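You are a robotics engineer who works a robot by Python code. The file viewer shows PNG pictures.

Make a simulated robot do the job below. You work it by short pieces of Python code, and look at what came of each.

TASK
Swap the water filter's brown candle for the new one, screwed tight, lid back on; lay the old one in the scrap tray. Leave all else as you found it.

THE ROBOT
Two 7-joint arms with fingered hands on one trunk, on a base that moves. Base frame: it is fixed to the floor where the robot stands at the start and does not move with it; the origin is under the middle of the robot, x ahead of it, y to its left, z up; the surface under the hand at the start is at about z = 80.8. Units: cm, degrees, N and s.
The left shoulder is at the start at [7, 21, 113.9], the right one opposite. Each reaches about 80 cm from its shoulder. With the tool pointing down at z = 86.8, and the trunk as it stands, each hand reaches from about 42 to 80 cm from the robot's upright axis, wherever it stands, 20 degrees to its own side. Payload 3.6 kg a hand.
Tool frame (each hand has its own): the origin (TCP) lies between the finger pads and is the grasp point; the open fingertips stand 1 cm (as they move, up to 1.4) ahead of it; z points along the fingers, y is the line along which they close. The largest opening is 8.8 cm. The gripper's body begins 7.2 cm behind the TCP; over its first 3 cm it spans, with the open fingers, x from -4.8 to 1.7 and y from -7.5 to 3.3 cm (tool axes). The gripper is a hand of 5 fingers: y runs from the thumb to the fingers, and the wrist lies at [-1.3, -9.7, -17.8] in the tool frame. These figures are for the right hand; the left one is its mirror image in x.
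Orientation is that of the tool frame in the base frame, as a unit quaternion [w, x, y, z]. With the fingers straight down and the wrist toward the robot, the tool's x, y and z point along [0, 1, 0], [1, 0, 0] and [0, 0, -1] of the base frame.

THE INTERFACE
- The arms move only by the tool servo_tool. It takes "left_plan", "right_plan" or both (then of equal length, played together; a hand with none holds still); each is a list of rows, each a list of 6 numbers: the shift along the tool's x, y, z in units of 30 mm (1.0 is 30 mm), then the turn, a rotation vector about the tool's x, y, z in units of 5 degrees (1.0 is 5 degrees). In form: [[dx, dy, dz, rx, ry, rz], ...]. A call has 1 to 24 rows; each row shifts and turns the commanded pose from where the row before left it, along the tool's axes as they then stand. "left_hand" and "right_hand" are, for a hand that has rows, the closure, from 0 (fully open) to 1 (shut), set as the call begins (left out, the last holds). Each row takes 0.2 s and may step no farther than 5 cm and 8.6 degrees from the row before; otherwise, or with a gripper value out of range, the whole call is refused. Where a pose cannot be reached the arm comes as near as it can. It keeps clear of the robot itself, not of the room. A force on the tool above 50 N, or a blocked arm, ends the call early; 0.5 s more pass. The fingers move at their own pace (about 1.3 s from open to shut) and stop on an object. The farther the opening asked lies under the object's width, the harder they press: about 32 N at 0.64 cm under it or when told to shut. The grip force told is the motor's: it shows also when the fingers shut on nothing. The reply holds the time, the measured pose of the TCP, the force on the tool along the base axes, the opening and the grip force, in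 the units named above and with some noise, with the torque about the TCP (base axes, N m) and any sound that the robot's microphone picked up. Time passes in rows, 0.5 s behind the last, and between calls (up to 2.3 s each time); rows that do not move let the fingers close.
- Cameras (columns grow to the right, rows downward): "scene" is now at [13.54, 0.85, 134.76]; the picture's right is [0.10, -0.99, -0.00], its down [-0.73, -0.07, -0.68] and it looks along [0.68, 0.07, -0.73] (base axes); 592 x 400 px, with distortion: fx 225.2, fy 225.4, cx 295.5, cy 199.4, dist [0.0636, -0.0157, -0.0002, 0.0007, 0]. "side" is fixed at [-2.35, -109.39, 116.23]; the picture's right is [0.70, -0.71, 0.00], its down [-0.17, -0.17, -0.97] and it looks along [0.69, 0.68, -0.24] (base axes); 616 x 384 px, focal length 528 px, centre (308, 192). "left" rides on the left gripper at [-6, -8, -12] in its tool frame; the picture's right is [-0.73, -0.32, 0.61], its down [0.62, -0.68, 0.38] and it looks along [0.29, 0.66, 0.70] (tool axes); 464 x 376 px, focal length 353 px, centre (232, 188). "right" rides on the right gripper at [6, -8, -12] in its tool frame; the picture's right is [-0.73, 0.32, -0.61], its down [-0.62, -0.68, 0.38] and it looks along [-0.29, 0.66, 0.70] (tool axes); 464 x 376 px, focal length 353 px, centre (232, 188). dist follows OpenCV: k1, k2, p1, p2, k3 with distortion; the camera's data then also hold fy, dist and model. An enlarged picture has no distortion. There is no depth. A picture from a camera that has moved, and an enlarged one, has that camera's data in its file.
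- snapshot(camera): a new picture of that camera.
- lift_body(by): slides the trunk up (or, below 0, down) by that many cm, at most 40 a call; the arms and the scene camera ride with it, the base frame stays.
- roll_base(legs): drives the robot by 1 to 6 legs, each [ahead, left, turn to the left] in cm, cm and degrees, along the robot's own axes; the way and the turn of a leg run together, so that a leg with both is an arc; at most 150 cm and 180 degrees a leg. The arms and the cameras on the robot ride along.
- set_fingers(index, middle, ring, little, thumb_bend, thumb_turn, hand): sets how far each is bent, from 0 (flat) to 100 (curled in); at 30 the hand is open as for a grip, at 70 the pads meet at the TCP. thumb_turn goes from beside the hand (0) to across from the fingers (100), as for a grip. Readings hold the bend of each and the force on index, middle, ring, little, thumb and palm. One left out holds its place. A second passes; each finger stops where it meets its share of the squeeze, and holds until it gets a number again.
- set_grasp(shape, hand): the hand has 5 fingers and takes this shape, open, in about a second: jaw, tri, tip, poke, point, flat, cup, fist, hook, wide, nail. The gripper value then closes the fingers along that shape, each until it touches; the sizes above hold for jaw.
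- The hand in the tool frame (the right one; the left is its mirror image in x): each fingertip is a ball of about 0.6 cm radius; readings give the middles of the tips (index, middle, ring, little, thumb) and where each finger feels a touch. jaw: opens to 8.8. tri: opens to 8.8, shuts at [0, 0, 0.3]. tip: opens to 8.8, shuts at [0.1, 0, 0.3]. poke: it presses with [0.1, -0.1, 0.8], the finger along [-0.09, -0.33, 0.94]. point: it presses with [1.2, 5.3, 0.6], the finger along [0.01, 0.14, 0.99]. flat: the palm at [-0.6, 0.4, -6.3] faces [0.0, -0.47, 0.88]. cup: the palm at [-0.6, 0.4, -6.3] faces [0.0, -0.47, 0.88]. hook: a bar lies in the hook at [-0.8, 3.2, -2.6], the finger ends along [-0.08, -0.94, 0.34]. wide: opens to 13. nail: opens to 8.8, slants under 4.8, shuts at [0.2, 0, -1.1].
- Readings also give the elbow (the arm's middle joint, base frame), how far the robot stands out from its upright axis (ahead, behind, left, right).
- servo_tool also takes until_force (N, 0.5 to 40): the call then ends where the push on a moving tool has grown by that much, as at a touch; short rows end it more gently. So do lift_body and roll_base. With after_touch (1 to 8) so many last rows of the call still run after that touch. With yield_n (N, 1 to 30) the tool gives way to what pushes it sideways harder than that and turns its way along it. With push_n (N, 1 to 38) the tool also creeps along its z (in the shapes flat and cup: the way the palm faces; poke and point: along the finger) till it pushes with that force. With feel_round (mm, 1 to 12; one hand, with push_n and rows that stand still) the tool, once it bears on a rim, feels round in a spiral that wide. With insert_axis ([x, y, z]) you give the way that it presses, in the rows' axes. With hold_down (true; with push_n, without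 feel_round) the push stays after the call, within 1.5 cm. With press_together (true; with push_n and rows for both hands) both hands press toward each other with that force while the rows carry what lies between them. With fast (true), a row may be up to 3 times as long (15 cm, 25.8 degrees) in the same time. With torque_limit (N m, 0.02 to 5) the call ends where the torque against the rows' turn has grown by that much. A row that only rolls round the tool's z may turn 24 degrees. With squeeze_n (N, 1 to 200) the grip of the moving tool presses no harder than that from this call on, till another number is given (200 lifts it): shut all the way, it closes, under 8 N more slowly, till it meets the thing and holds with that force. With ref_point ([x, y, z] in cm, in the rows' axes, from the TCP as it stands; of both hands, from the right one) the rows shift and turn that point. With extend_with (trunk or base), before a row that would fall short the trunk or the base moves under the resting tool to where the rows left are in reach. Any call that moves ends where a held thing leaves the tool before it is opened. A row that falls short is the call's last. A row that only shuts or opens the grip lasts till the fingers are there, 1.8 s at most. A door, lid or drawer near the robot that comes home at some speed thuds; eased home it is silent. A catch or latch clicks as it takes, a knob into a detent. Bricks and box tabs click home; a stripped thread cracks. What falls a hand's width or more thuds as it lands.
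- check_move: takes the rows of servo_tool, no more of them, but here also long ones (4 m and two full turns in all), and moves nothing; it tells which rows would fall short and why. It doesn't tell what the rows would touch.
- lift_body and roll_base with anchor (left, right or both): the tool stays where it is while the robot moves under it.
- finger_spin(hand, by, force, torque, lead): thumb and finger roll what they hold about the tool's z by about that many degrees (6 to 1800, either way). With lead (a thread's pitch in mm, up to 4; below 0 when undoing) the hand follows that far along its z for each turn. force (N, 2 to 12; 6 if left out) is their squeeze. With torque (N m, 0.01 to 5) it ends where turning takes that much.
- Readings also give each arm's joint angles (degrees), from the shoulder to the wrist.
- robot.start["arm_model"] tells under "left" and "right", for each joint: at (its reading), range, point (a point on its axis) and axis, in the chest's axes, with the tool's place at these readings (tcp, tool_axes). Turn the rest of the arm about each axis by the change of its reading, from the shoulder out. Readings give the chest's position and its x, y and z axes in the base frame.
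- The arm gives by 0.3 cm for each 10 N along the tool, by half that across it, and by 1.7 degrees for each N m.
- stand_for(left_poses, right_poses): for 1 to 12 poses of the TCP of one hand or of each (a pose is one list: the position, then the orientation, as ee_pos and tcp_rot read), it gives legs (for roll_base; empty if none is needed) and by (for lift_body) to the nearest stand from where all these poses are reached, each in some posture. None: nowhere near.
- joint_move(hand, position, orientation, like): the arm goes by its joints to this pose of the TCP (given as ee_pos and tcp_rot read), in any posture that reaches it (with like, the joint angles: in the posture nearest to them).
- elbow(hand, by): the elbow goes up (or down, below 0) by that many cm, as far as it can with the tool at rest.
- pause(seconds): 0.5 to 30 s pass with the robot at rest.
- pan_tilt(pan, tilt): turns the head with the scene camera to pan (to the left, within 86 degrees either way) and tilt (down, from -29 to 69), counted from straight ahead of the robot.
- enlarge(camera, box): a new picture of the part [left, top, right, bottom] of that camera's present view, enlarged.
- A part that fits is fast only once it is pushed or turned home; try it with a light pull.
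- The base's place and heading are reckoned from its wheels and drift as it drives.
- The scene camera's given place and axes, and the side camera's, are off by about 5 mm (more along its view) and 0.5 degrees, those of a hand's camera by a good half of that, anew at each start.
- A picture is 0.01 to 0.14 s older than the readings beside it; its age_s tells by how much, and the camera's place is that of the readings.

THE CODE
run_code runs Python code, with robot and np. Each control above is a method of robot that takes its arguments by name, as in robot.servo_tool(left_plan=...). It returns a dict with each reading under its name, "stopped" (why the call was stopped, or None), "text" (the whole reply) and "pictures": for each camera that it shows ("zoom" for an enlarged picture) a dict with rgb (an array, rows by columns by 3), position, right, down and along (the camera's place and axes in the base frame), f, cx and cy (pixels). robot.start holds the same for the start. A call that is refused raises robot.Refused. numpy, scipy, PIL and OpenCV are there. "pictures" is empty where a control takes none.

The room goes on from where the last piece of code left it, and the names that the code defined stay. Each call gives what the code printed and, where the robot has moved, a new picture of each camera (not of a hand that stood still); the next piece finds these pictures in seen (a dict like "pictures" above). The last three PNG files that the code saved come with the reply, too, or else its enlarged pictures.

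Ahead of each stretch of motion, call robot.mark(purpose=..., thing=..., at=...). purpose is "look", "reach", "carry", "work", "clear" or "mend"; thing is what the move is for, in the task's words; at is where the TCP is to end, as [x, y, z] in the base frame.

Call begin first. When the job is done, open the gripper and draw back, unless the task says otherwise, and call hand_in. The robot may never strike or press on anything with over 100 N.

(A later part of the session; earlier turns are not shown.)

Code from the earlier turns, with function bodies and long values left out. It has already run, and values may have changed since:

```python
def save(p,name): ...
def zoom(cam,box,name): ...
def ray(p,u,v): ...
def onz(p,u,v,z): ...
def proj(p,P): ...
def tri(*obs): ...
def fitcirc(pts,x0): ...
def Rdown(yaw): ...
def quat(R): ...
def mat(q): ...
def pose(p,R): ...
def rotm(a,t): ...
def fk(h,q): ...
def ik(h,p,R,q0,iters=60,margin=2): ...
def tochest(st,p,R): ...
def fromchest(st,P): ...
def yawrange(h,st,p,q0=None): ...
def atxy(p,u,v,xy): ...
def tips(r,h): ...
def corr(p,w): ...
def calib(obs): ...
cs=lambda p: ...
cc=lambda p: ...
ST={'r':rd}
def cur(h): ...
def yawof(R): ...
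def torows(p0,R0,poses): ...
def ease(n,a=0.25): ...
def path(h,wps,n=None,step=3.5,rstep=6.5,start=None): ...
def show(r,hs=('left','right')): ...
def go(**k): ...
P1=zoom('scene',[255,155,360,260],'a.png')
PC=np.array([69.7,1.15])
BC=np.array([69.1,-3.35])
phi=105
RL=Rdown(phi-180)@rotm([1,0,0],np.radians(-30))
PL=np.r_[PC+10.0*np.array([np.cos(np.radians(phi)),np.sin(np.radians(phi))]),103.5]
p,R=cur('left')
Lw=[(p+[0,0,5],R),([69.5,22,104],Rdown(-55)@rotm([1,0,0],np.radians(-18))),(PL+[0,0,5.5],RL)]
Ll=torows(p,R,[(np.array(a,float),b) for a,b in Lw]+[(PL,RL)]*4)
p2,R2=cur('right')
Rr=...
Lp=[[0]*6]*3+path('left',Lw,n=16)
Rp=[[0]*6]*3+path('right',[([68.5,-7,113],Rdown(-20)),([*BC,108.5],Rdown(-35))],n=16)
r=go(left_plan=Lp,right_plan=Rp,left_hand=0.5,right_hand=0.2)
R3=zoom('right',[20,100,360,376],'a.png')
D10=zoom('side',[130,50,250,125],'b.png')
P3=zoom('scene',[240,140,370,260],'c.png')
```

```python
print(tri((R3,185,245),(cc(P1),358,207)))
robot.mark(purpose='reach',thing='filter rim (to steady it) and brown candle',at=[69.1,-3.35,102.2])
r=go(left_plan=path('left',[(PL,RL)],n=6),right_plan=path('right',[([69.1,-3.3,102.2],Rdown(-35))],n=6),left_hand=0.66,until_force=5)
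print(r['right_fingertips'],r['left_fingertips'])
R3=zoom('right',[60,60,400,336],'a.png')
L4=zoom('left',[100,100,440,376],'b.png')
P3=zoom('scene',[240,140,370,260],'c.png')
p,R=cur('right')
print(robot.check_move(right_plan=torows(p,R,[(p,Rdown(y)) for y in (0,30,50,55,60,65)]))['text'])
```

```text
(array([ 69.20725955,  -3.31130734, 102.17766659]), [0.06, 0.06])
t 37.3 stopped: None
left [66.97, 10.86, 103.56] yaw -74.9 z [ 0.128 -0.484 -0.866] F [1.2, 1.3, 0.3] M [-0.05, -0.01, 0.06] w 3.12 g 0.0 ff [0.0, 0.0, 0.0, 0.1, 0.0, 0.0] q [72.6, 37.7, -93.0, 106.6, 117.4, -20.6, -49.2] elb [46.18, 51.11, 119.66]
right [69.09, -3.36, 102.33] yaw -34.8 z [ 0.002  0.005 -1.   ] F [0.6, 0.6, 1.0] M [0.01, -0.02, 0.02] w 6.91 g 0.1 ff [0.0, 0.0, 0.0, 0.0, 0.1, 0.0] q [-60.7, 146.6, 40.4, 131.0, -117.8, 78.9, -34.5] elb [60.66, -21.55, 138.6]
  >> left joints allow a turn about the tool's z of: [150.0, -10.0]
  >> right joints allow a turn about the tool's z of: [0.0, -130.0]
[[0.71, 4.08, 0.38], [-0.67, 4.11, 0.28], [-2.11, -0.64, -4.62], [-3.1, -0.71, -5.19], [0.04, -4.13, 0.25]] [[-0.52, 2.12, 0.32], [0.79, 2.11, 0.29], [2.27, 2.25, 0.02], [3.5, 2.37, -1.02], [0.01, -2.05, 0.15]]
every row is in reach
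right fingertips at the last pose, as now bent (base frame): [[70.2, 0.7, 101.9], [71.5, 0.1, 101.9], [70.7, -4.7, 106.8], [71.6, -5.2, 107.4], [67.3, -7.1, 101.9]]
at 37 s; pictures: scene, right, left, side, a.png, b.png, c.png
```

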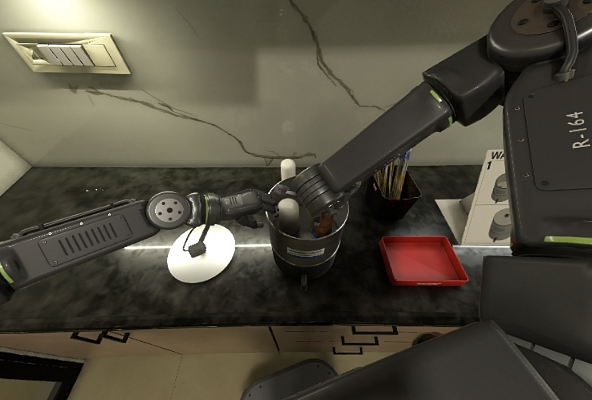

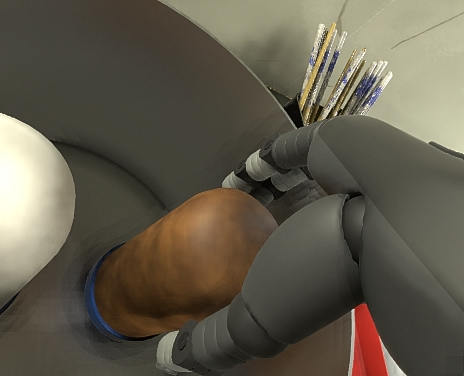

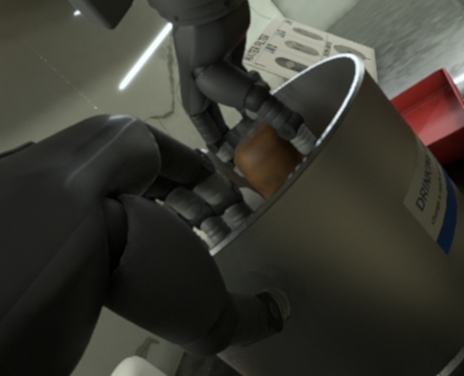

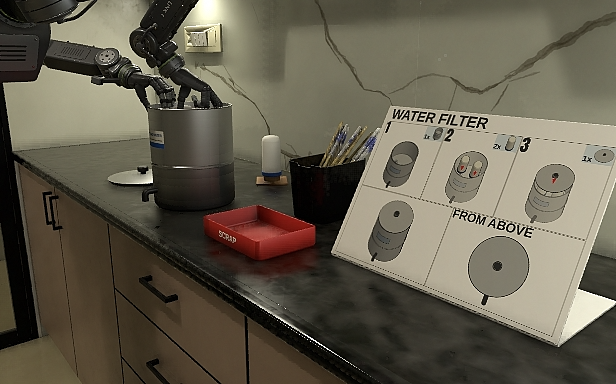

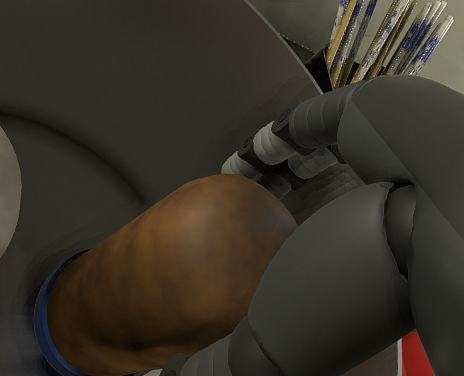

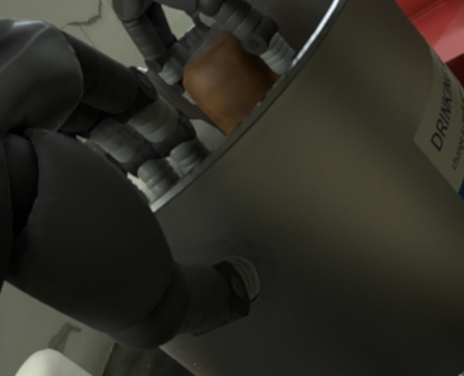

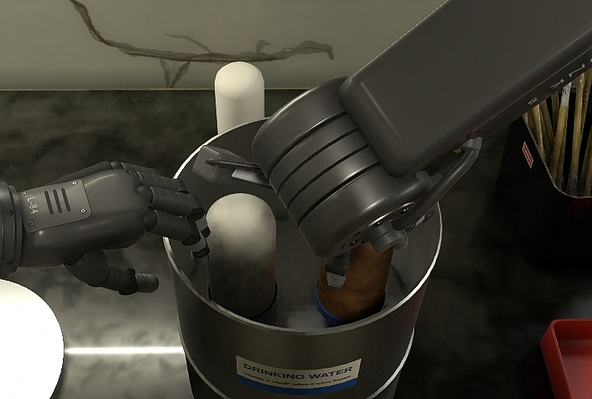

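```python
robot.mark(purpose='work',thing='brown candle',at=[69.1,-3.35,102.3])
r=go(left_plan=[[0]*6]*6,right_plan=[[0]*6]*6,left_hand=1.0,right_hand=1.0)
print(r['right_fingertips'],r['left_fingertips'])
R4=zoom('right',[60,100,400,376],'a.png')
P4=zoom('scene',[240,140,370,260],'c.png')
```

```text
t 39.8 stopped: None
left [67.06, 10.81, 103.66] yaw -75.2 z [ 0.126 -0.475 -0.871] F [0.6, -3.9, 1.1] M [0.23, -0.02, -0.15] w 0.0 g 19.8 ff [12.4, 5.9, 2.1, 3.3, 18.6, 0.0] q [72.9, 37.4, -93.3, 106.4, 117.2, -20.7, -49.0] elb [46.12, 50.99, 119.83]
right [69.08, -3.49, 102.26] yaw -34.8 z [ 0.001  0.007 -1.   ] F [0.4, 1.7, -0.6] M [0.01, 0.0, -0.06] w 3.69 g 32.0 ff [15.8, 15.3, 0.0, 0.1, 32.2, 0.0] q [-60.6, 146.4, 40.4, 131.0, -117.6, 78.8, -34.6] elb [60.48, -21.68, 138.61]
  >> left_mean force: [0.47, -1.73, 0.75]
  >> left_touch: [[-0.56, 0.84, -1.23], [0.84, 0.11, 0.18], [2.41, 0.59, -0.17], [3.57, 1.37, -0.91], [0.05, -0.41, 0.4]]
  >> right_mean force: [0.62, 0.32, 0.15]
  >> right_touch: [[0.74, 2.65, 0.3], [-0.67, 2.59, 0.29], -, -, [0.15, -2.72, 0.31]]
  >> left joints allow a turn about the tool's z of: [150.0, -10.0]
  >> right joints allow a turn about the tool's z of: [0.0, -130.0]
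[[0.73, 2.86, 0.23], [-0.76, 2.91, 0.34], [-2.08, -0.46, -5.35], [-3.09, -0.62, -5.81], [-0.01, -3.03, 0.22]] [[-0.41, 0.5, 0.32], [0.78, 0.43, 0.4], [2.31, 0.8, 0.05], [3.58, 1.74, -0.99], [0.04, -0.72, 0.2]]
at 40 s; pictures: scene, right, left, side, a.png, c.png
```

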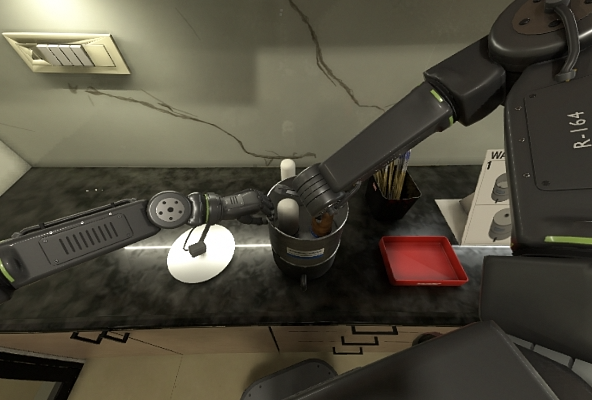

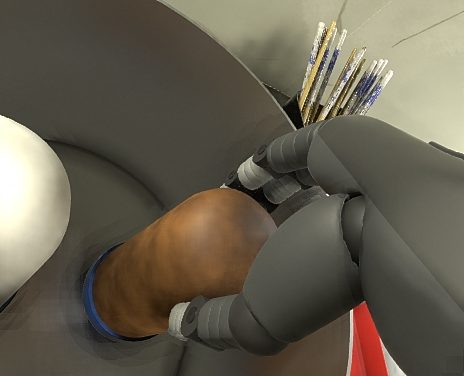

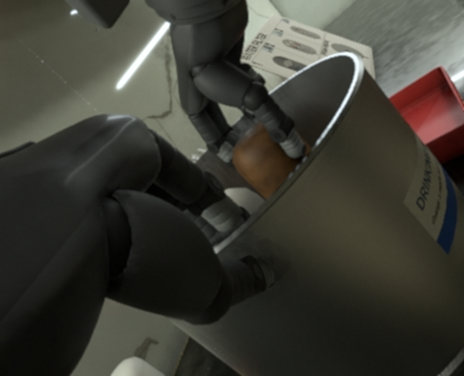

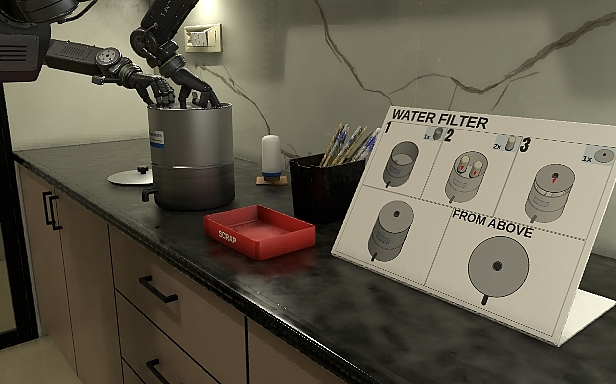

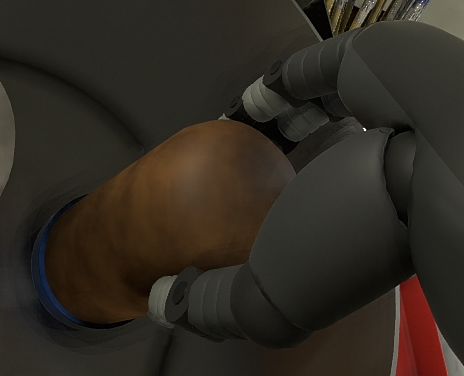

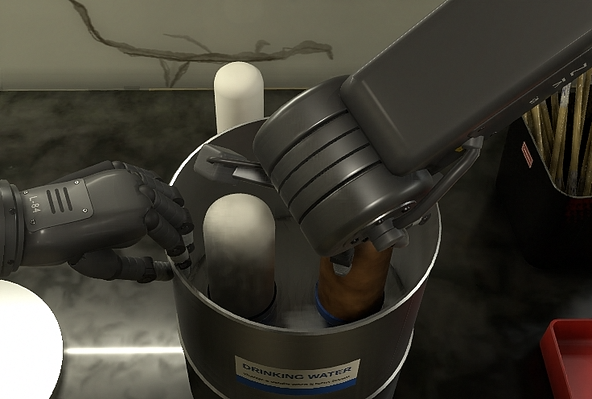

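```python
robot.mark(purpose='work',thing='brown candle',at=[69.1,-3.4,102.4])
rows=[[0,0,0,0,0,-a/5] for a in [1,1,1.5,1.5,2,3,4,6,8,9,9,9,9,9,8,6,3]]
for x in rows: x[2]=x[5]*5/360*0.3/3
r=go(right_plan=rows,torque_limit=0.4); show(r,['left'])
print(r['right_fingertips'])
```

```text
t 44.7 stopped: None
right [69.19, -3.3, 102.32] yaw 55.0 z [-0.001  0.004 -1.   ] F [0.7, 2.7, -1.3] M [-0.03, -0.01, 0.01] w 3.63 g 32.5 ff [18.7, 14.5, 0.0, 0.0, 30.8, 0.0] q [-42.5, 133.4, 12.7, 127.8, -137.6, 9.9, -116.3] elb [53.87, -29.43, 141.48]
  >> left_touch: [[-0.85, 0.92, -1.18], [0.84, 0.13, 0.16], [2.39, 0.52, -0.21], [3.54, 1.44, -0.91], [-0.1, -0.27, 0.48]]
  >> right_touch: [[0.71, 2.61, 0.31], [-0.67, 2.62, 0.31], -, -, [-0.04, -2.7, 0.23]]
  >> right joints allow a turn about the tool's z of: [90.0, -40.0]
t 44.7 stopped: None
left [67.07, 10.82, 103.67] yaw -75.2 z [ 0.128 -0.475 -0.871] F [0.3, -3.6, 0.4] M [0.26, 0.0, -0.08] w 0.0 g 20.1 ff [13.2, 5.5, 3.5, 2.6, 19.5, 0.0] q [73.2, 37.4, -93.4, 106.5, 117.2, -20.8, -48.6] elb [46.12, 50.99, 119.83]
  >> left_touch: [[-0.85, 0.92, -1.18], [0.84, 0.13, 0.16], [2.39, 0.52, -0.21], [3.54, 1.44, -0.91], [-0.1, -0.27, 0.48]]
  >> right_touch: [[0.71, 2.61, 0.31], [-0.67, 2.62, 0.31], -, -, [-0.04, -2.7, 0.23]]
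  >> right joints allow a turn about the tool's z of: [90.0, -40.0]
[[0.73, 2.86, 0.23], [-0.77, 2.88, 0.31], [-2.17, -0.4, -5.47], [-3.16, -0.52, -5.91], [0.01, -3.02, 0.2]]
at 45 s; pictures: scene, right, side
```

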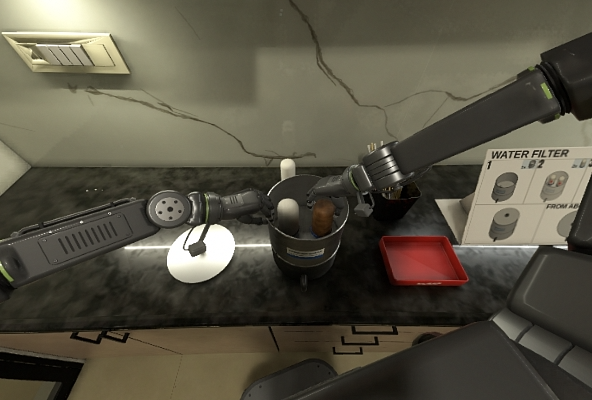

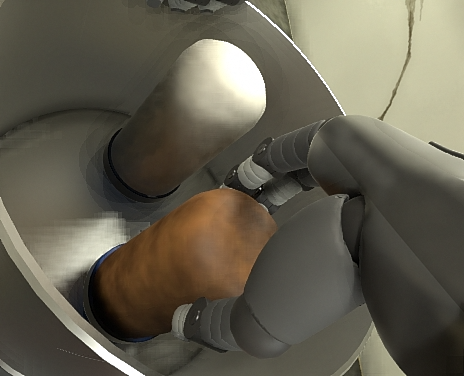

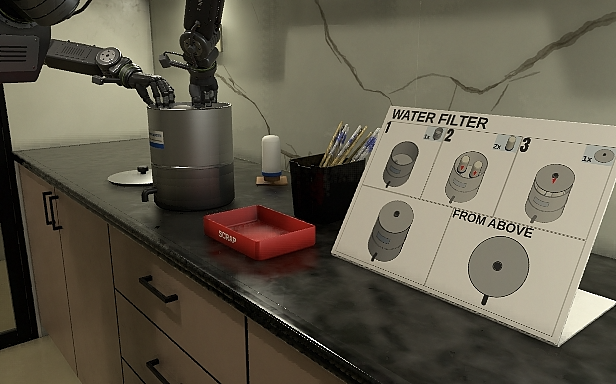

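```python
def turnrows(deg,dz=0,n=None,pre=0,post=0,mx=15):
    # deg>0: anticlockwise seen from above; dz>0: up
    if n is None: n=max(2,int(np.ceil(abs(deg)/mx*1.2)))
    u=np.diff(np.r_[0,ease(n)])
    return [[0]*6]*pre+[[0,0,float(-dz*k/3),0,0,float(-deg*k/5)] for k in u]+[[0]*6]*post
def brief(r,h='right'):
    R=mat(r[h+'_tcp_rot'])
    print('t',r['time'],r['stopped'],r[h+'_ee_pos'],'yaw %.1f'%yawof(R),'z',R[:,2].round(3),'F',r[h+'_force'],r.get(h+'_mean force'),'M',r[h+'_moment'],'g',r[h+'_grasp_force'],r[h+'_finger forces'],r.get(h+'_touch'),'q',r[h+'_joint angles'],'| L',r['left_force'],r['left_moment'])
    for l in r['text'].split('\n'):
        if 'sound' in l or 'hear' in l or 'micro' in l or 'click' in l or 'thud' in l: print('  !!',l)
def sv(**k):
    r=robot.servo_tool(**k); ST['r']=r; brief(r); return r
r=sv(right_plan=turnrows(25,0.15,post=2),torque_limit=0.6)
TOT=115
R4=zoom('right',[60,100,400,376],'a.png')
```

```text
t 46.1 None [69.15, -3.28, 102.36] yaw 79.9 z [-0.004  0.004 -1.   ] F [2.6, 2.8, -2.7] [2.31, 2.11, -3.02] M [-0.01, -0.01, -0.05] g 32.2 [18.6, 16.2, 0.1, 0.0, 30.6, 0.1] [[0.59, 2.54, 0.22], [-0.82, 2.39, 0.29], None, None, [0.34, -2.64, 0.31]] q [-42.4, 147.1, 4.1, 118.5, -144.0, -18.2, -123.8] | L [-1.9, -3.7, 0.8] [0.2, -0.06, -0.12]
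at 46 s; pictures: scene, right, side, a.png
```

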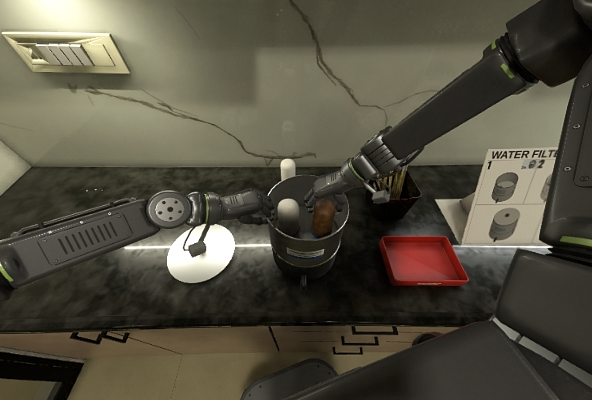

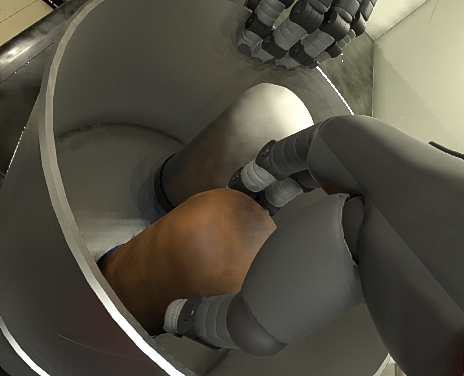

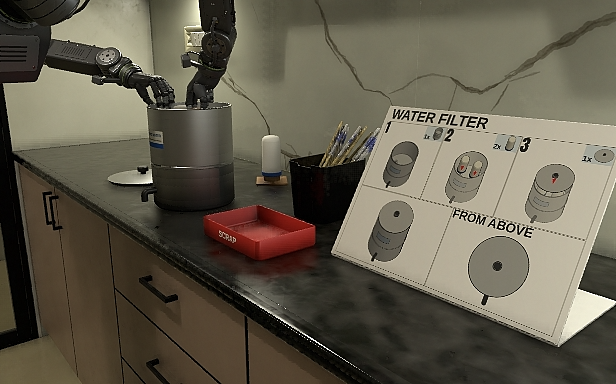

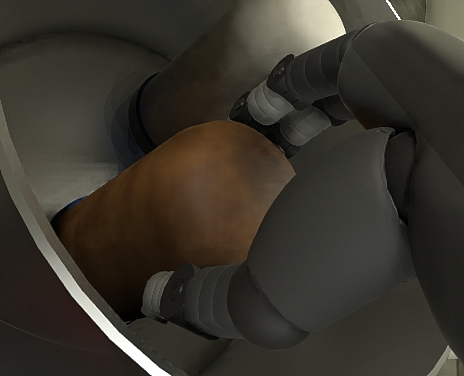

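```python
robot.mark(purpose='work',thing='brown candle',at=[69.15,-3.3,102.5])
r=sv(right_plan=turnrows(-110,0,pre=2,mx=18),right_hand=0.26,until_force=None) if False else sv(right_plan=turnrows(-110,0,pre=3,mx=18),right_hand=0.26)
print(r['right_fingertips'])
if r['stopped'] is None:
    r=sv(right_plan=turnrows(110,0.25,pre=4,post=2),right_hand=1.0,torque_limit=0.6)
    TOT+=110
```

```text
t 50.2 None [69.08, -3.4, 102.66] yaw -29.7 z [ 0.002  0.004 -1.   ] F [0.8, -0.2, 0.1] None M [-0.01, 0.0, 0.01] g 0.0 [0.0, 0.1, 0.1, 0.1, 0.1, 0.1] None q [-59.1, 145.4, 39.0, 132.6, -120.7, 76.7, -38.0] | L [-1.2, -1.5, 2.6] [0.28, -0.1, -0.07]
[[0.65, 3.88, 0.38], [-0.7, 3.92, 0.27], [-2.08, -0.65, -4.68], [-3.11, -0.77, -5.22], [-0.03, -3.97, 0.16]]
t 54.7 None [69.06, -3.31, 102.63] yaw 80.4 z [ 0.001  0.006 -1.   ] F [2.7, 0.6, -1.0] [2.89, 1.66, -0.57] M [-0.04, 0.01, 0.0] g 32.3 [16.2, 15.9, 0.0, 0.0, 30.6, 0.1] [[0.64, 2.68, 0.27], [-0.82, 2.59, 0.29], None, None, [-0.12, -2.49, 0.19]] q [-41.8, 146.6, 4.3, 118.9, -145.8, -18.1, -122.4] | L [0.0, -2.0, 4.7] [0.21, -0.11, -0.08]
at 55 s; pictures: scene, side
```

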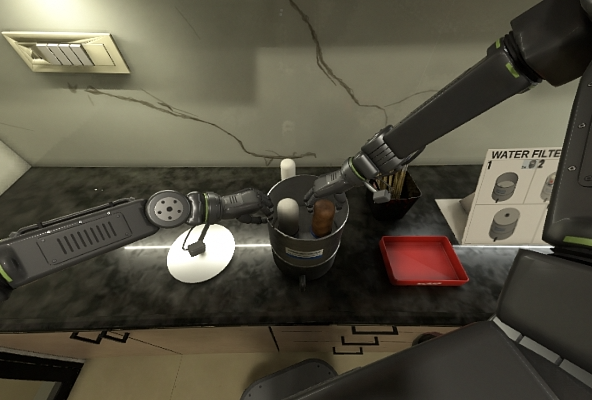

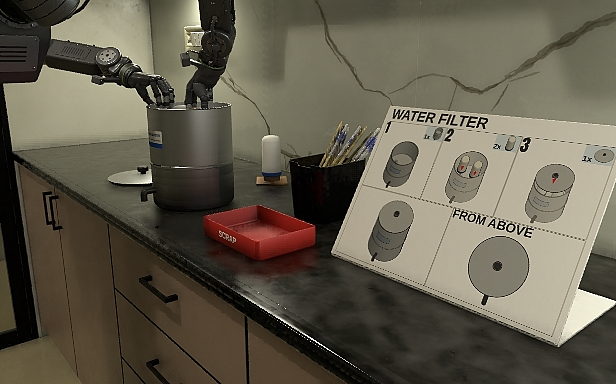

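```python
r=sv(right_plan=[[0,0,-0.1/3,0,0,0]]*3+[[0]*6]*2,until_force=5)
D11=zoom('side',[150,75,240,131],'a.png')
```

```text
t 56.0 stopped in row 4 (right hand): the force on the tool changed by as much as was asked; the commanded pose now lies on the row's line, as far along as the tool got [69.15, -3.4, 102.65] yaw 80.0 z [ 0.003  0.008 -1.   ] F [1.1, -1.2, -0.9] None M [-0.09, 0.03, 0.06] g 32.0 [15.9, 13.8, 0.0, 0.0, 31.4, 0.0] [[0.76, 2.68, 0.32], [-0.83, 2.55, 0.39], None, None, [-0.14, -2.45, 0.22]] q [-41.7, 146.5, 4.3, 119.0, -145.7, -17.9, -122.3] | L [-0.5, -0.6, 1.5] [0.23, -0.06, -0.11]
at 56 s; pictures: scene, side, a.png
```

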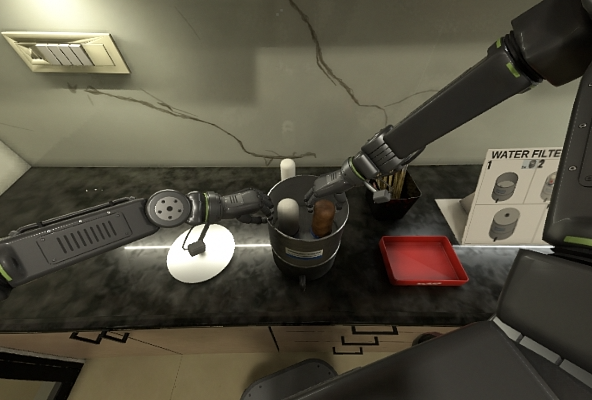

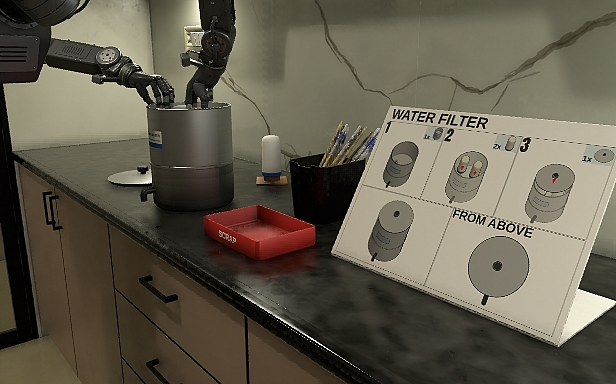

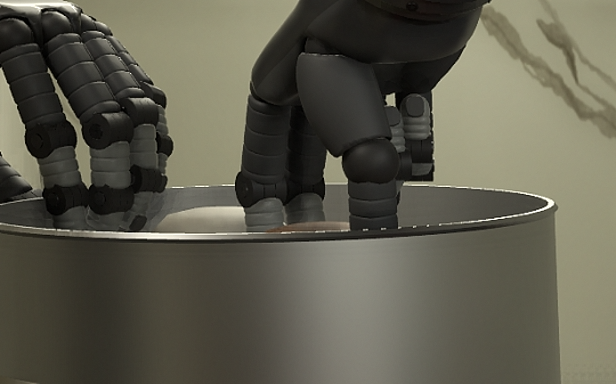

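```python
print('brown top now',atxy(cs(D11),325,222,(69.2,-3.35)),'white',atxy(cs(D11),215,206,(70.3,5.65)))
robot.mark(purpose='work',thing='brown candle',at=[69.15,-3.3,102.7])
r=sv(right_plan=turnrows(-110,-0.3,pre=3,mx=18),right_hand=0.26)
if r['stopped'] is None:
    r=sv(right_plan=turnrows(110,0.55,pre=4,post=3),right_hand=1.0,torque_limit=0.6)
    TOT+=110
D11=zoom('side',[150,75,240,131],'a.png')
```

```text
brown top now [ 69.    -3.22 104.87] white [ 70.29   5.66 104.8 ]
t 59.6 None [68.9, -3.38, 102.45] yaw -30.0 z [ 0.002  0.008 -1.   ] F [0.1, 0.7, -0.9] None M [0.0, -0.02, -0.01] g 0.0 [0.1, 0.1, 0.1, 0.0, 0.1, 0.0] None q [-58.1, 146.6, 37.7, 132.7, -120.2, 75.5, -36.9] | L [-0.3, -2.0, 2.9] [0.2, -0.1, -0.07]
t 63.7 None [69.05, -3.46, 102.61] yaw 80.1 z [-0.003  0.006 -1.   ] F [1.0, 5.5, -6.4] [1.38, 5.56, -7.98] M [-0.01, -0.02, -0.03] g 32.0 [18.4, 17.2, 0.1, 0.0, 29.4, 0.0] [[0.67, 2.58, 0.26], [-0.7, 2.48, 0.29], None, None, [0.07, -2.63, 0.33]] q [-41.8, 146.2, 4.4, 119.0, -147.2, -17.9, -121.0] | L [0.5, -7.7, 4.1] [0.24, -0.06, -0.22]
at 64 s; pictures: scene, side, a.png
```

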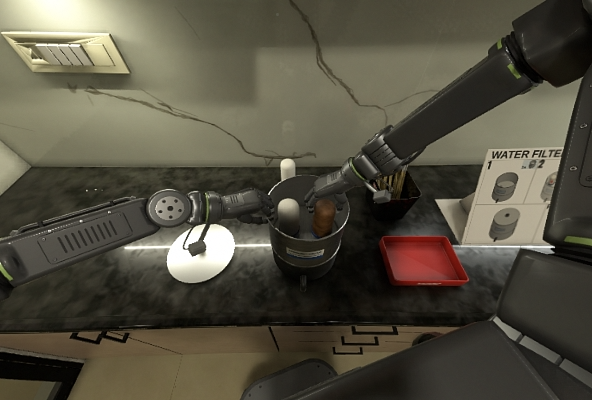

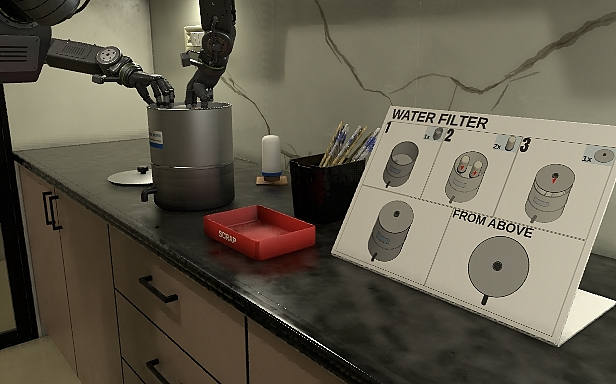

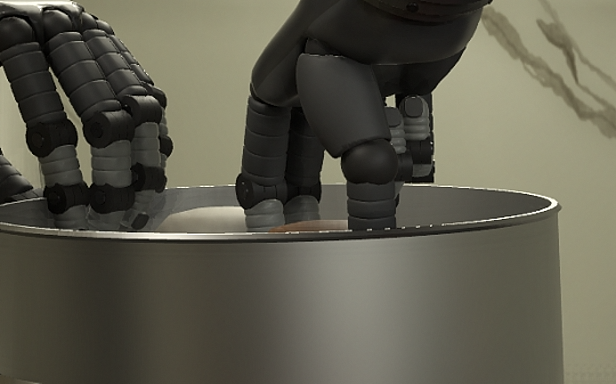

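```python
def cycle(deg,back_dz,fwd_dz,shift=(0,0,0),tl=0.6,opening=0.26):
    global TOT
    rows=turnrows(-deg,back_dz,pre=3,mx=18)
    R=cur('right')[1]; s=R.T@np.array(shift,float)/3
    rows[2]=[float(s[0]),float(s[1]),float(s[2]),0,0,0]
    r=sv(right_plan=rows,right_hand=opening)
    if r['stopped'] is None:
        y0=yawof(cur('right')[1])
        r=sv(right_plan=turnrows(deg,fwd_dz,pre=4,post=3),right_hand=1.0,torque_limit=tl)
        TOT+=yawof(cur('right')[1])-y0
    print('TOT',TOT); return r
robot.mark(purpose='work',thing='brown candle',at=[69.15,-3.3,102.7])
r=cycle(110,-0.45,0.5,(0.05,0.15,0))
D11=zoom('side',[150,75,240,131],'a.png')
```

```text
t 69.4 None [69.16, -3.19, 102.69] yaw -29.8 z [-0.002  0.008 -1.   ] F [0.7, 0.6, 0.3] None M [0.01, -0.02, 0.03] g 0.0 [0.0, 0.0, 0.0, 0.1, 0.0, 0.1] None q [-58.8, 146.0, 39.1, 132.1, -119.7, 76.2, -38.2] | L [0.2, -6.0, 4.1] [0.23, -0.08, -0.18]
t 73.3 None [69.06, -3.2, 102.81] yaw 79.9 z [-0.001  0.008 -1.   ] F [-2.9, 1.0, -3.9] [-2.8, 0.4, -4.33] M [-0.06, 0.04, -0.07] g 32.0 [15.7, 17.3, 0.0, 0.1, 30.2, 0.1] [[0.6, 2.42, 0.25], [-0.63, 2.52, 0.32], None, None, [-0.07, -2.8, 0.41]] q [-42.0, 146.4, 4.9, 118.9, -146.6, -17.5, -121.0] | L [-0.1, -5.2, 4.7] [0.22, -0.1, -0.13]
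TOT 444.74203889823787
at 73 s; pictures: scene, side, a.png
```

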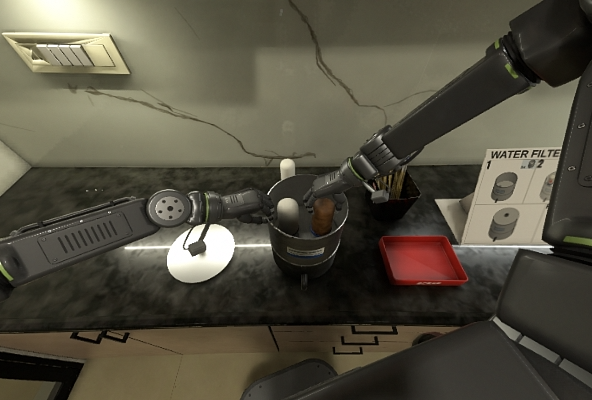

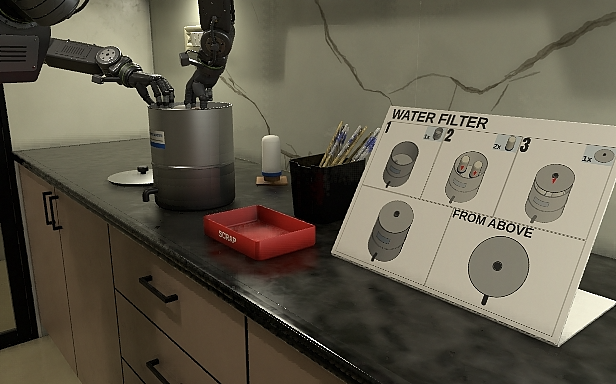

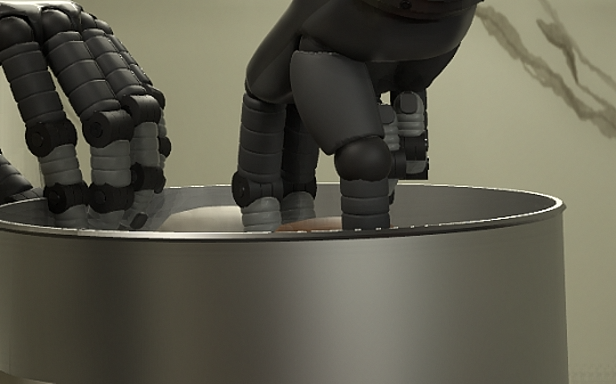

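```python
r=sv(right_plan=[[0,0,-0.075/3,0,0,0]]*2+[[0]*6]*3)
P5=zoom('scene',[240,140,370,260],'c.png')
```

```text
t 74.4 None [69.08, -3.21, 102.85] yaw 79.9 z [-0.003  0.008 -1.   ] F [-1.3, 1.7, -7.6] [-1.99, 2.43, -7.08] M [-0.06, 0.04, -0.01] g 31.9 [16.1, 18.9, 0.0, 0.0, 30.0, 0.1] [[0.63, 2.41, 0.29], [-0.68, 2.54, 0.35], None, None, [-0.31, -2.83, 0.24]] q [-41.9, 146.4, 4.8, 119.0, -146.6, -17.6, -121.0] | L [-0.4, -6.7, 3.5] [0.19, -0.07, -0.13]
at 74 s; pictures: scene, side, c.png
```

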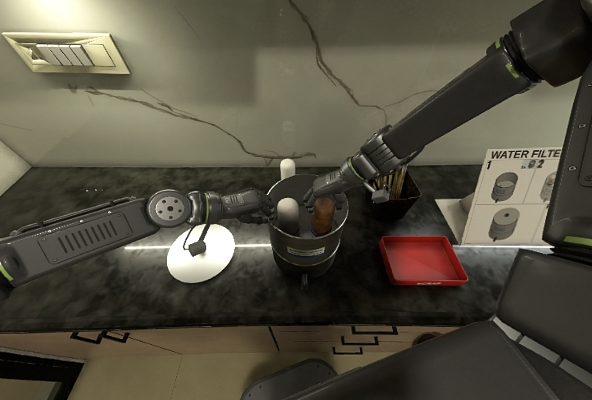

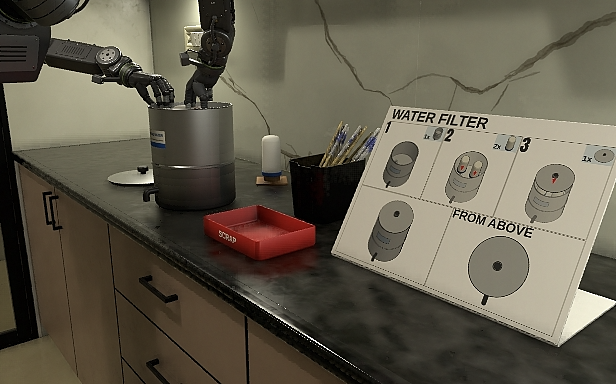

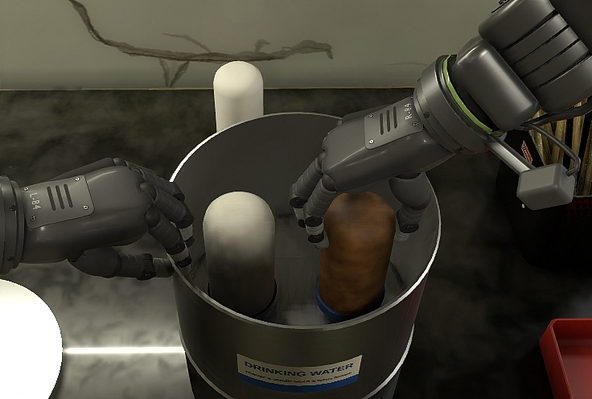

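```python
robot.mark(purpose='work',thing='brown candle',at=[69.1,-3.3,102.9])
r=cycle(110,-0.6,0.6,(-0.03,-0.07,0))
D11=zoom('side',[150,75,240,131],'a.png')
```

```text
t 79.4 None [69.11, -3.24, 102.45] yaw -30.0 z [-0.001  0.006 -1.   ] F [0.3, 0.7, 0.1] None M [0.02, 0.02, -0.01] g 0.0 [0.0, 0.0, 0.1, 0.0, 0.0, 0.0] None q [-58.7, 146.4, 38.6, 132.2, -119.9, 75.9, -37.5] | L [0.4, -5.7, 3.4] [0.23, -0.11, -0.13]
t 83.4 None [69.15, -3.28, 102.8] yaw 80.5 z [ 0.004 -0.    -1.   ] F [1.8, -2.3, -13.3] [1.93, -3.83, -12.54] M [-0.23, 0.04, -0.07] g 31.8 [15.3, 13.9, 0.0, 0.0, 31.7, 0.0] [[0.74, 2.87, 0.24], [-0.71, 2.79, 0.36], None, None, [0.11, -2.34, 0.24]] q [-41.7, 146.4, 4.8, 118.8, -148.2, -17.6, -120.1] | L [-1.8, 2.9, 4.4] [0.2, -0.09, -0.12]
TOT 555.2222809915328
at 83 s; pictures: scene, side, a.png
```

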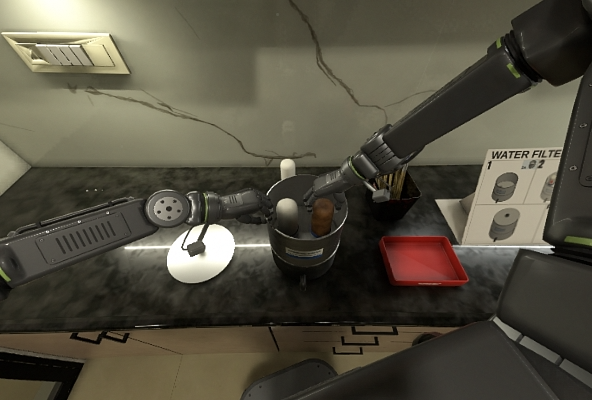

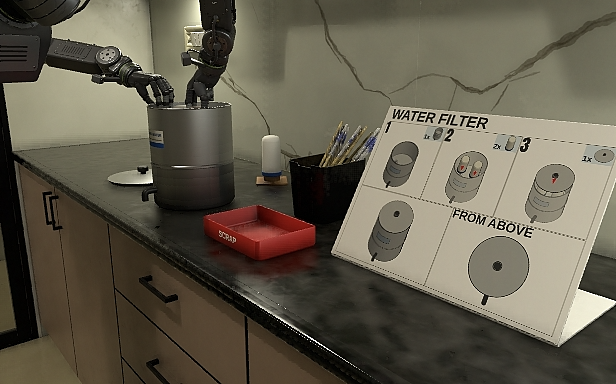

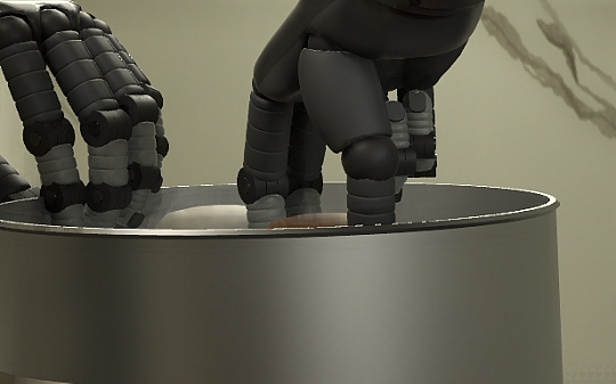

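```python
def cycle(deg,back_dz,fwd_dz,shift=(0,0,0),tl=0.6,opening=0.26):
    global TOT
    rows=turnrows(-deg,back_dz,pre=3,mx=18)
    R=cur('right')[1]; s=R.T@np.array(shift,float)/3
    rows[0]=[float(s[0]),float(s[1]),float(s[2]),0,0,0]
    r=sv(right_plan=rows,right_hand=opening)
    if r['stopped'] is None:
        y0=yawof(cur('right')[1])
        r=sv(right_plan=turnrows(deg,fwd_dz,pre=4,post=3),right_hand=1.0,torque_limit=tl)
        TOT+=yawof(cur('right')[1])-y0
    print('TOT',TOT); return r
robot.mark(purpose='work',thing='brown candle',at=[69.1,-3.3,102.9])
r=cycle(110,-0.1,0.42,(0,0,-0.3))
D11=zoom('side',[150,75,240,131],'a.png')
```

```text
t 86.3 None [69.08, -3.24, 102.75] yaw -30.0 z [-0.002  0.008 -1.   ] F [-0.2, -0.2, 0.4] None M [-0.02, 0.0, -0.04] g 0.1 [0.0, 0.0, 0.1, 0.0, 0.0, 0.0] None q [-58.0, 146.5, 38.3, 132.5, -119.5, 75.7, -37.5] | L [0.6, -2.9, 3.3] [0.2, -0.07, -0.16]
t 90.4 None [69.28, -3.23, 102.99] yaw 80.1 z [ 0.002  0.002 -1.   ] F [2.9, -1.2, -7.6] [1.87, -1.8, -7.56] M [-0.13, 0.03, -0.02] g 32.1 [16.2, 14.1, 0.0, 0.0, 31.8, 0.0] [[0.73, 2.7, 0.28], [-0.58, 2.55, 0.33], None, None, [0.08, -2.5, 0.28]] q [-41.5, 146.2, 4.9, 118.9, -148.3, -17.5, -119.6] | L [-0.3, -0.9, 5.4] [0.23, -0.1, -0.17]
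TOT 665.3499930169604
at 90 s; pictures: scene, side, a.png
```

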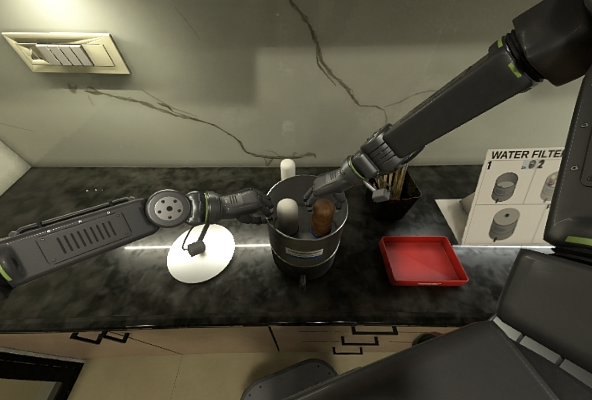

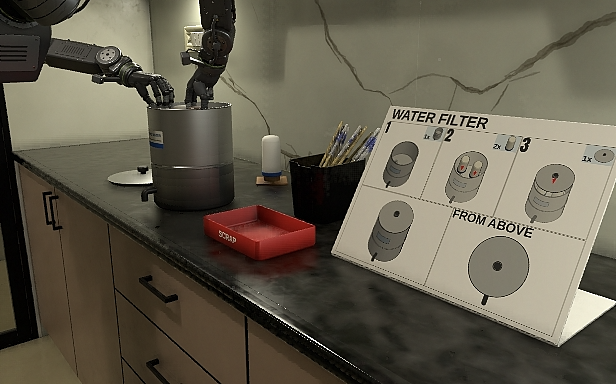

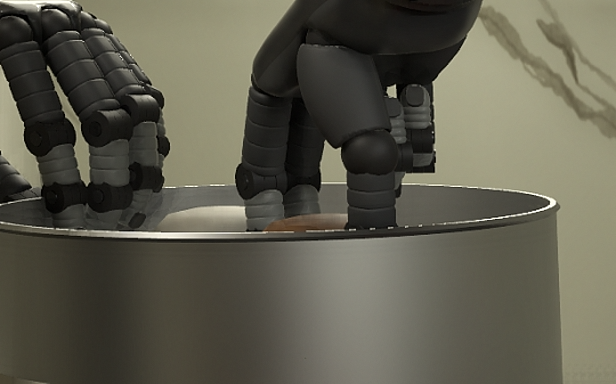

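```python
robot.mark(purpose='work',thing='brown candle',at=[69.15,-3.3,103.0])
r=cycle(110,-0.17,0.42,(0,0,-0.2))
D11=zoom('side',[150,75,240,131],'a.png')
```

```text
t 93.2 None [68.96, -3.1, 102.88] yaw -29.8 z [ 0.     0.007 -1.   ] F [0.0, -0.6, 0.2] None M [-0.03, 0.01, 0.05] g 0.1 [0.0, 0.0, 0.0, 0.0, 0.1, 0.0] None q [-57.4, 146.6, 38.0, 132.5, -119.2, 75.3, -37.7] | L [-1.1, -1.0, 3.7] [0.21, -0.08, -0.16]
t 97.5 None [69.22, -3.05, 102.99] yaw 80.0 z [ 0.     0.004 -1.   ] F [3.5, 0.6, -6.5] [2.63, -0.93, -6.67] M [-0.07, 0.02, -0.06] g 31.5 [16.2, 17.1, 0.0, 0.0, 31.5, 0.1] [[0.71, 2.72, 0.35], [-0.84, 2.52, 0.31], None, None, [-0.01, -2.62, 0.29]] q [-41.3, 146.5, 4.8, 119.0, -147.7, -17.6, -119.9] | L [-2.8, -0.6, 5.3] [0.25, -0.11, -0.11]
TOT 775.2071481191581
at 98 s; pictures: scene, side, a.png
```

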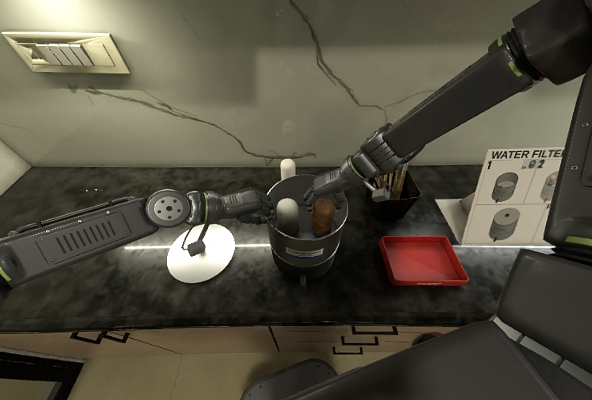

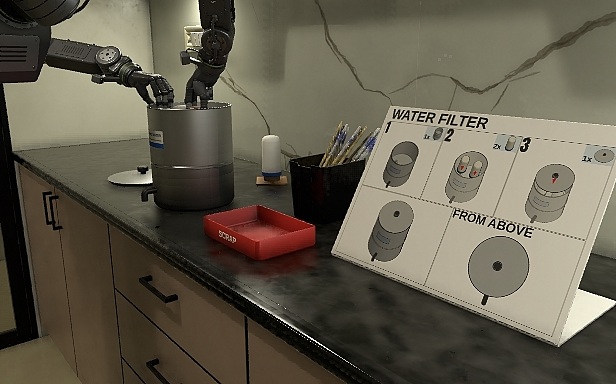

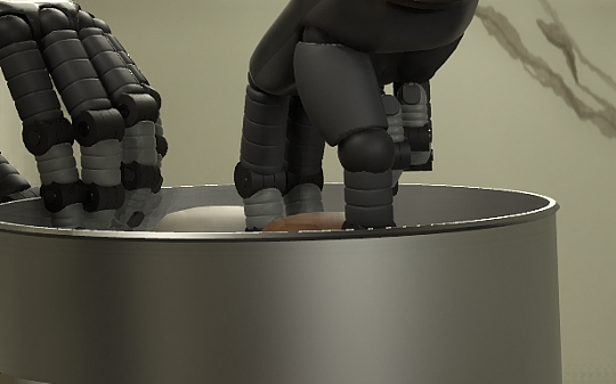

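```python
robot.mark(purpose='work',thing='brown candle',at=[69.15,-3.2,103.1])
r=cycle(110,-0.19,0.44,(0.03,-0.04,-0.2))
D11=zoom('side',[150,75,240,131],'a.png')
```

```text
t 100.5 None [69.03, -3.25, 102.85] yaw -29.7 z [-0.     0.004 -1.   ] F [-0.7, 0.2, 0.0] None M [0.0, -0.03, 0.01] g 0.0 [0.0, 0.0, 0.0, 0.0, 0.0, 0.0] None q [-57.5, 146.6, 38.3, 132.5, -119.1, 75.5, -38.0] | L [0.1, -3.0, 5.1] [0.25, -0.05, -0.17]
t 104.4 None [69.18, -3.18, 103.02] yaw 80.4 z [ 0.001  0.006 -1.   ] F [1.1, 0.7, -5.8] [1.55, 0.84, -7.31] M [-0.06, 0.03, 0.04] g 32.0 [17.0, 17.4, 0.0, 0.1, 30.6, 0.1] [[0.78, 2.69, 0.38], [-0.66, 2.69, 0.29], None, None, [0.01, -2.61, 0.32]] q [-41.3, 146.3, 4.8, 118.8, -148.8, -18.1, -119.1] | L [-1.2, -1.5, 4.9] [0.22, -0.06, -0.14]
TOT 885.3080661556199
at 104 s; pictures: scene, side, a.png
```

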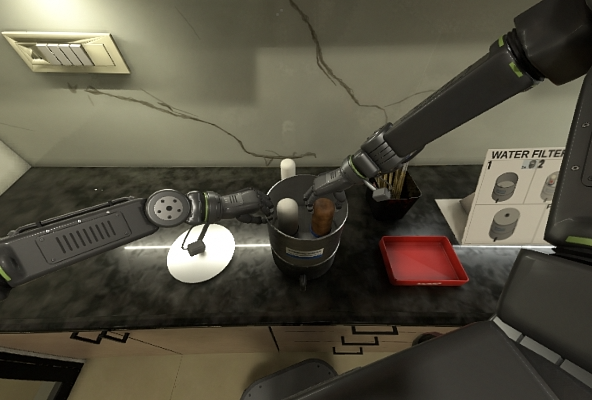

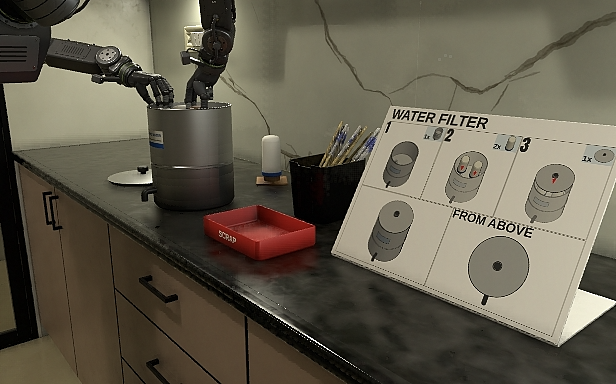

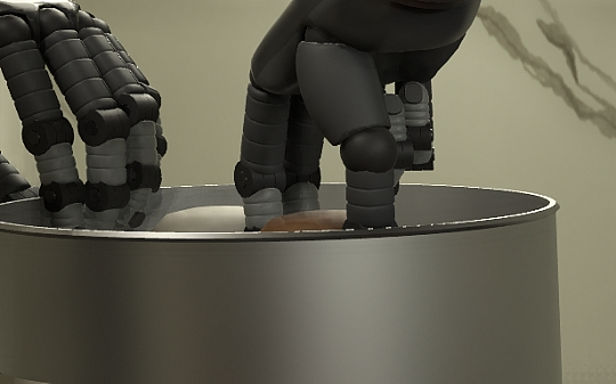

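```python
robot.mark(purpose='work',thing='brown candle',at=[69.15,-3.2,103.2])
for i in range(2):
    r=cycle(110,-0.19,0.44,(0,0,-0.2))
    if r['stopped'] or r['right_mean force'][2]>-4.8: break
D11=zoom('side',[150,75,240,131],'a.png')
```

```text
t 107.8 None [69.08, -3.25, 102.88] yaw -29.6 z [-0.     0.004 -1.   ] F [-0.1, -0.7, 0.1] None M [-0.04, -0.04, -0.01] g 0.1 [0.0, 0.0, 0.1, 0.0, 0.1, 0.0] None q [-57.7, 146.5, 38.0, 132.4, -119.5, 75.2, -38.0] | L [-0.4, -1.7, 5.4] [0.27, -0.16, -0.18]
t 111.8 None [69.28, -3.1, 102.92] yaw 80.0 z [ 0.     0.002 -1.   ] F [3.6, 3.2, -9.6] [2.14, 3.03, -8.92] M [-0.09, -0.01, -0.04] g 31.6 [17.0, 17.2, 0.0, 0.0, 29.2, 0.0] [[0.83, 2.67, 0.42], [-0.68, 2.56, 0.31], None, None, [-0.05, -2.57, 0.27]] q [-41.2, 146.3, 4.8, 118.9, -148.9, -17.8, -118.9] | L [-1.6, -1.6, 5.3] [0.25, -0.05, -0.19]
TOT 994.9097630886889
t 114.7 None [69.17, -3.28, 103.06] yaw -30.0 z [-0.003  0.005 -1.   ] F [0.0, 0.5, -0.7] None M [0.03, 0.01, -0.01] g 0.1 [0.1, 0.0, 0.1, 0.0, 0.0, 0.0] None q [-57.3, 146.5, 38.1, 132.3, -118.9, 75.3, -38.1] | L [0.4, -1.9, 4.9] [0.23, 0.0, -0.17]
t 118.6 None [69.12, -3.13, 103.09] yaw 80.2 z [ 0.001  0.006 -1.   ] F [0.3, 4.4, -9.0] [-0.73, 4.88, -8.78] M [-0.05, 0.01, 0.01] g 32.5 [17.2, 17.8, 0.1, 0.0, 29.4, 0.1] [[0.71, 2.64, 0.42], [-0.68, 2.66, 0.35], None, None, [0.13, -2.61, 0.36]] q [-41.2, 146.1, 4.8, 118.8, -149.3, -18.0, -118.6] | L [-1.2, -2.1, 3.8] [0.19, -0.04, -0.2]
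TOT 1105.152011756136
at 119 s; pictures: scene, side, a.png
```

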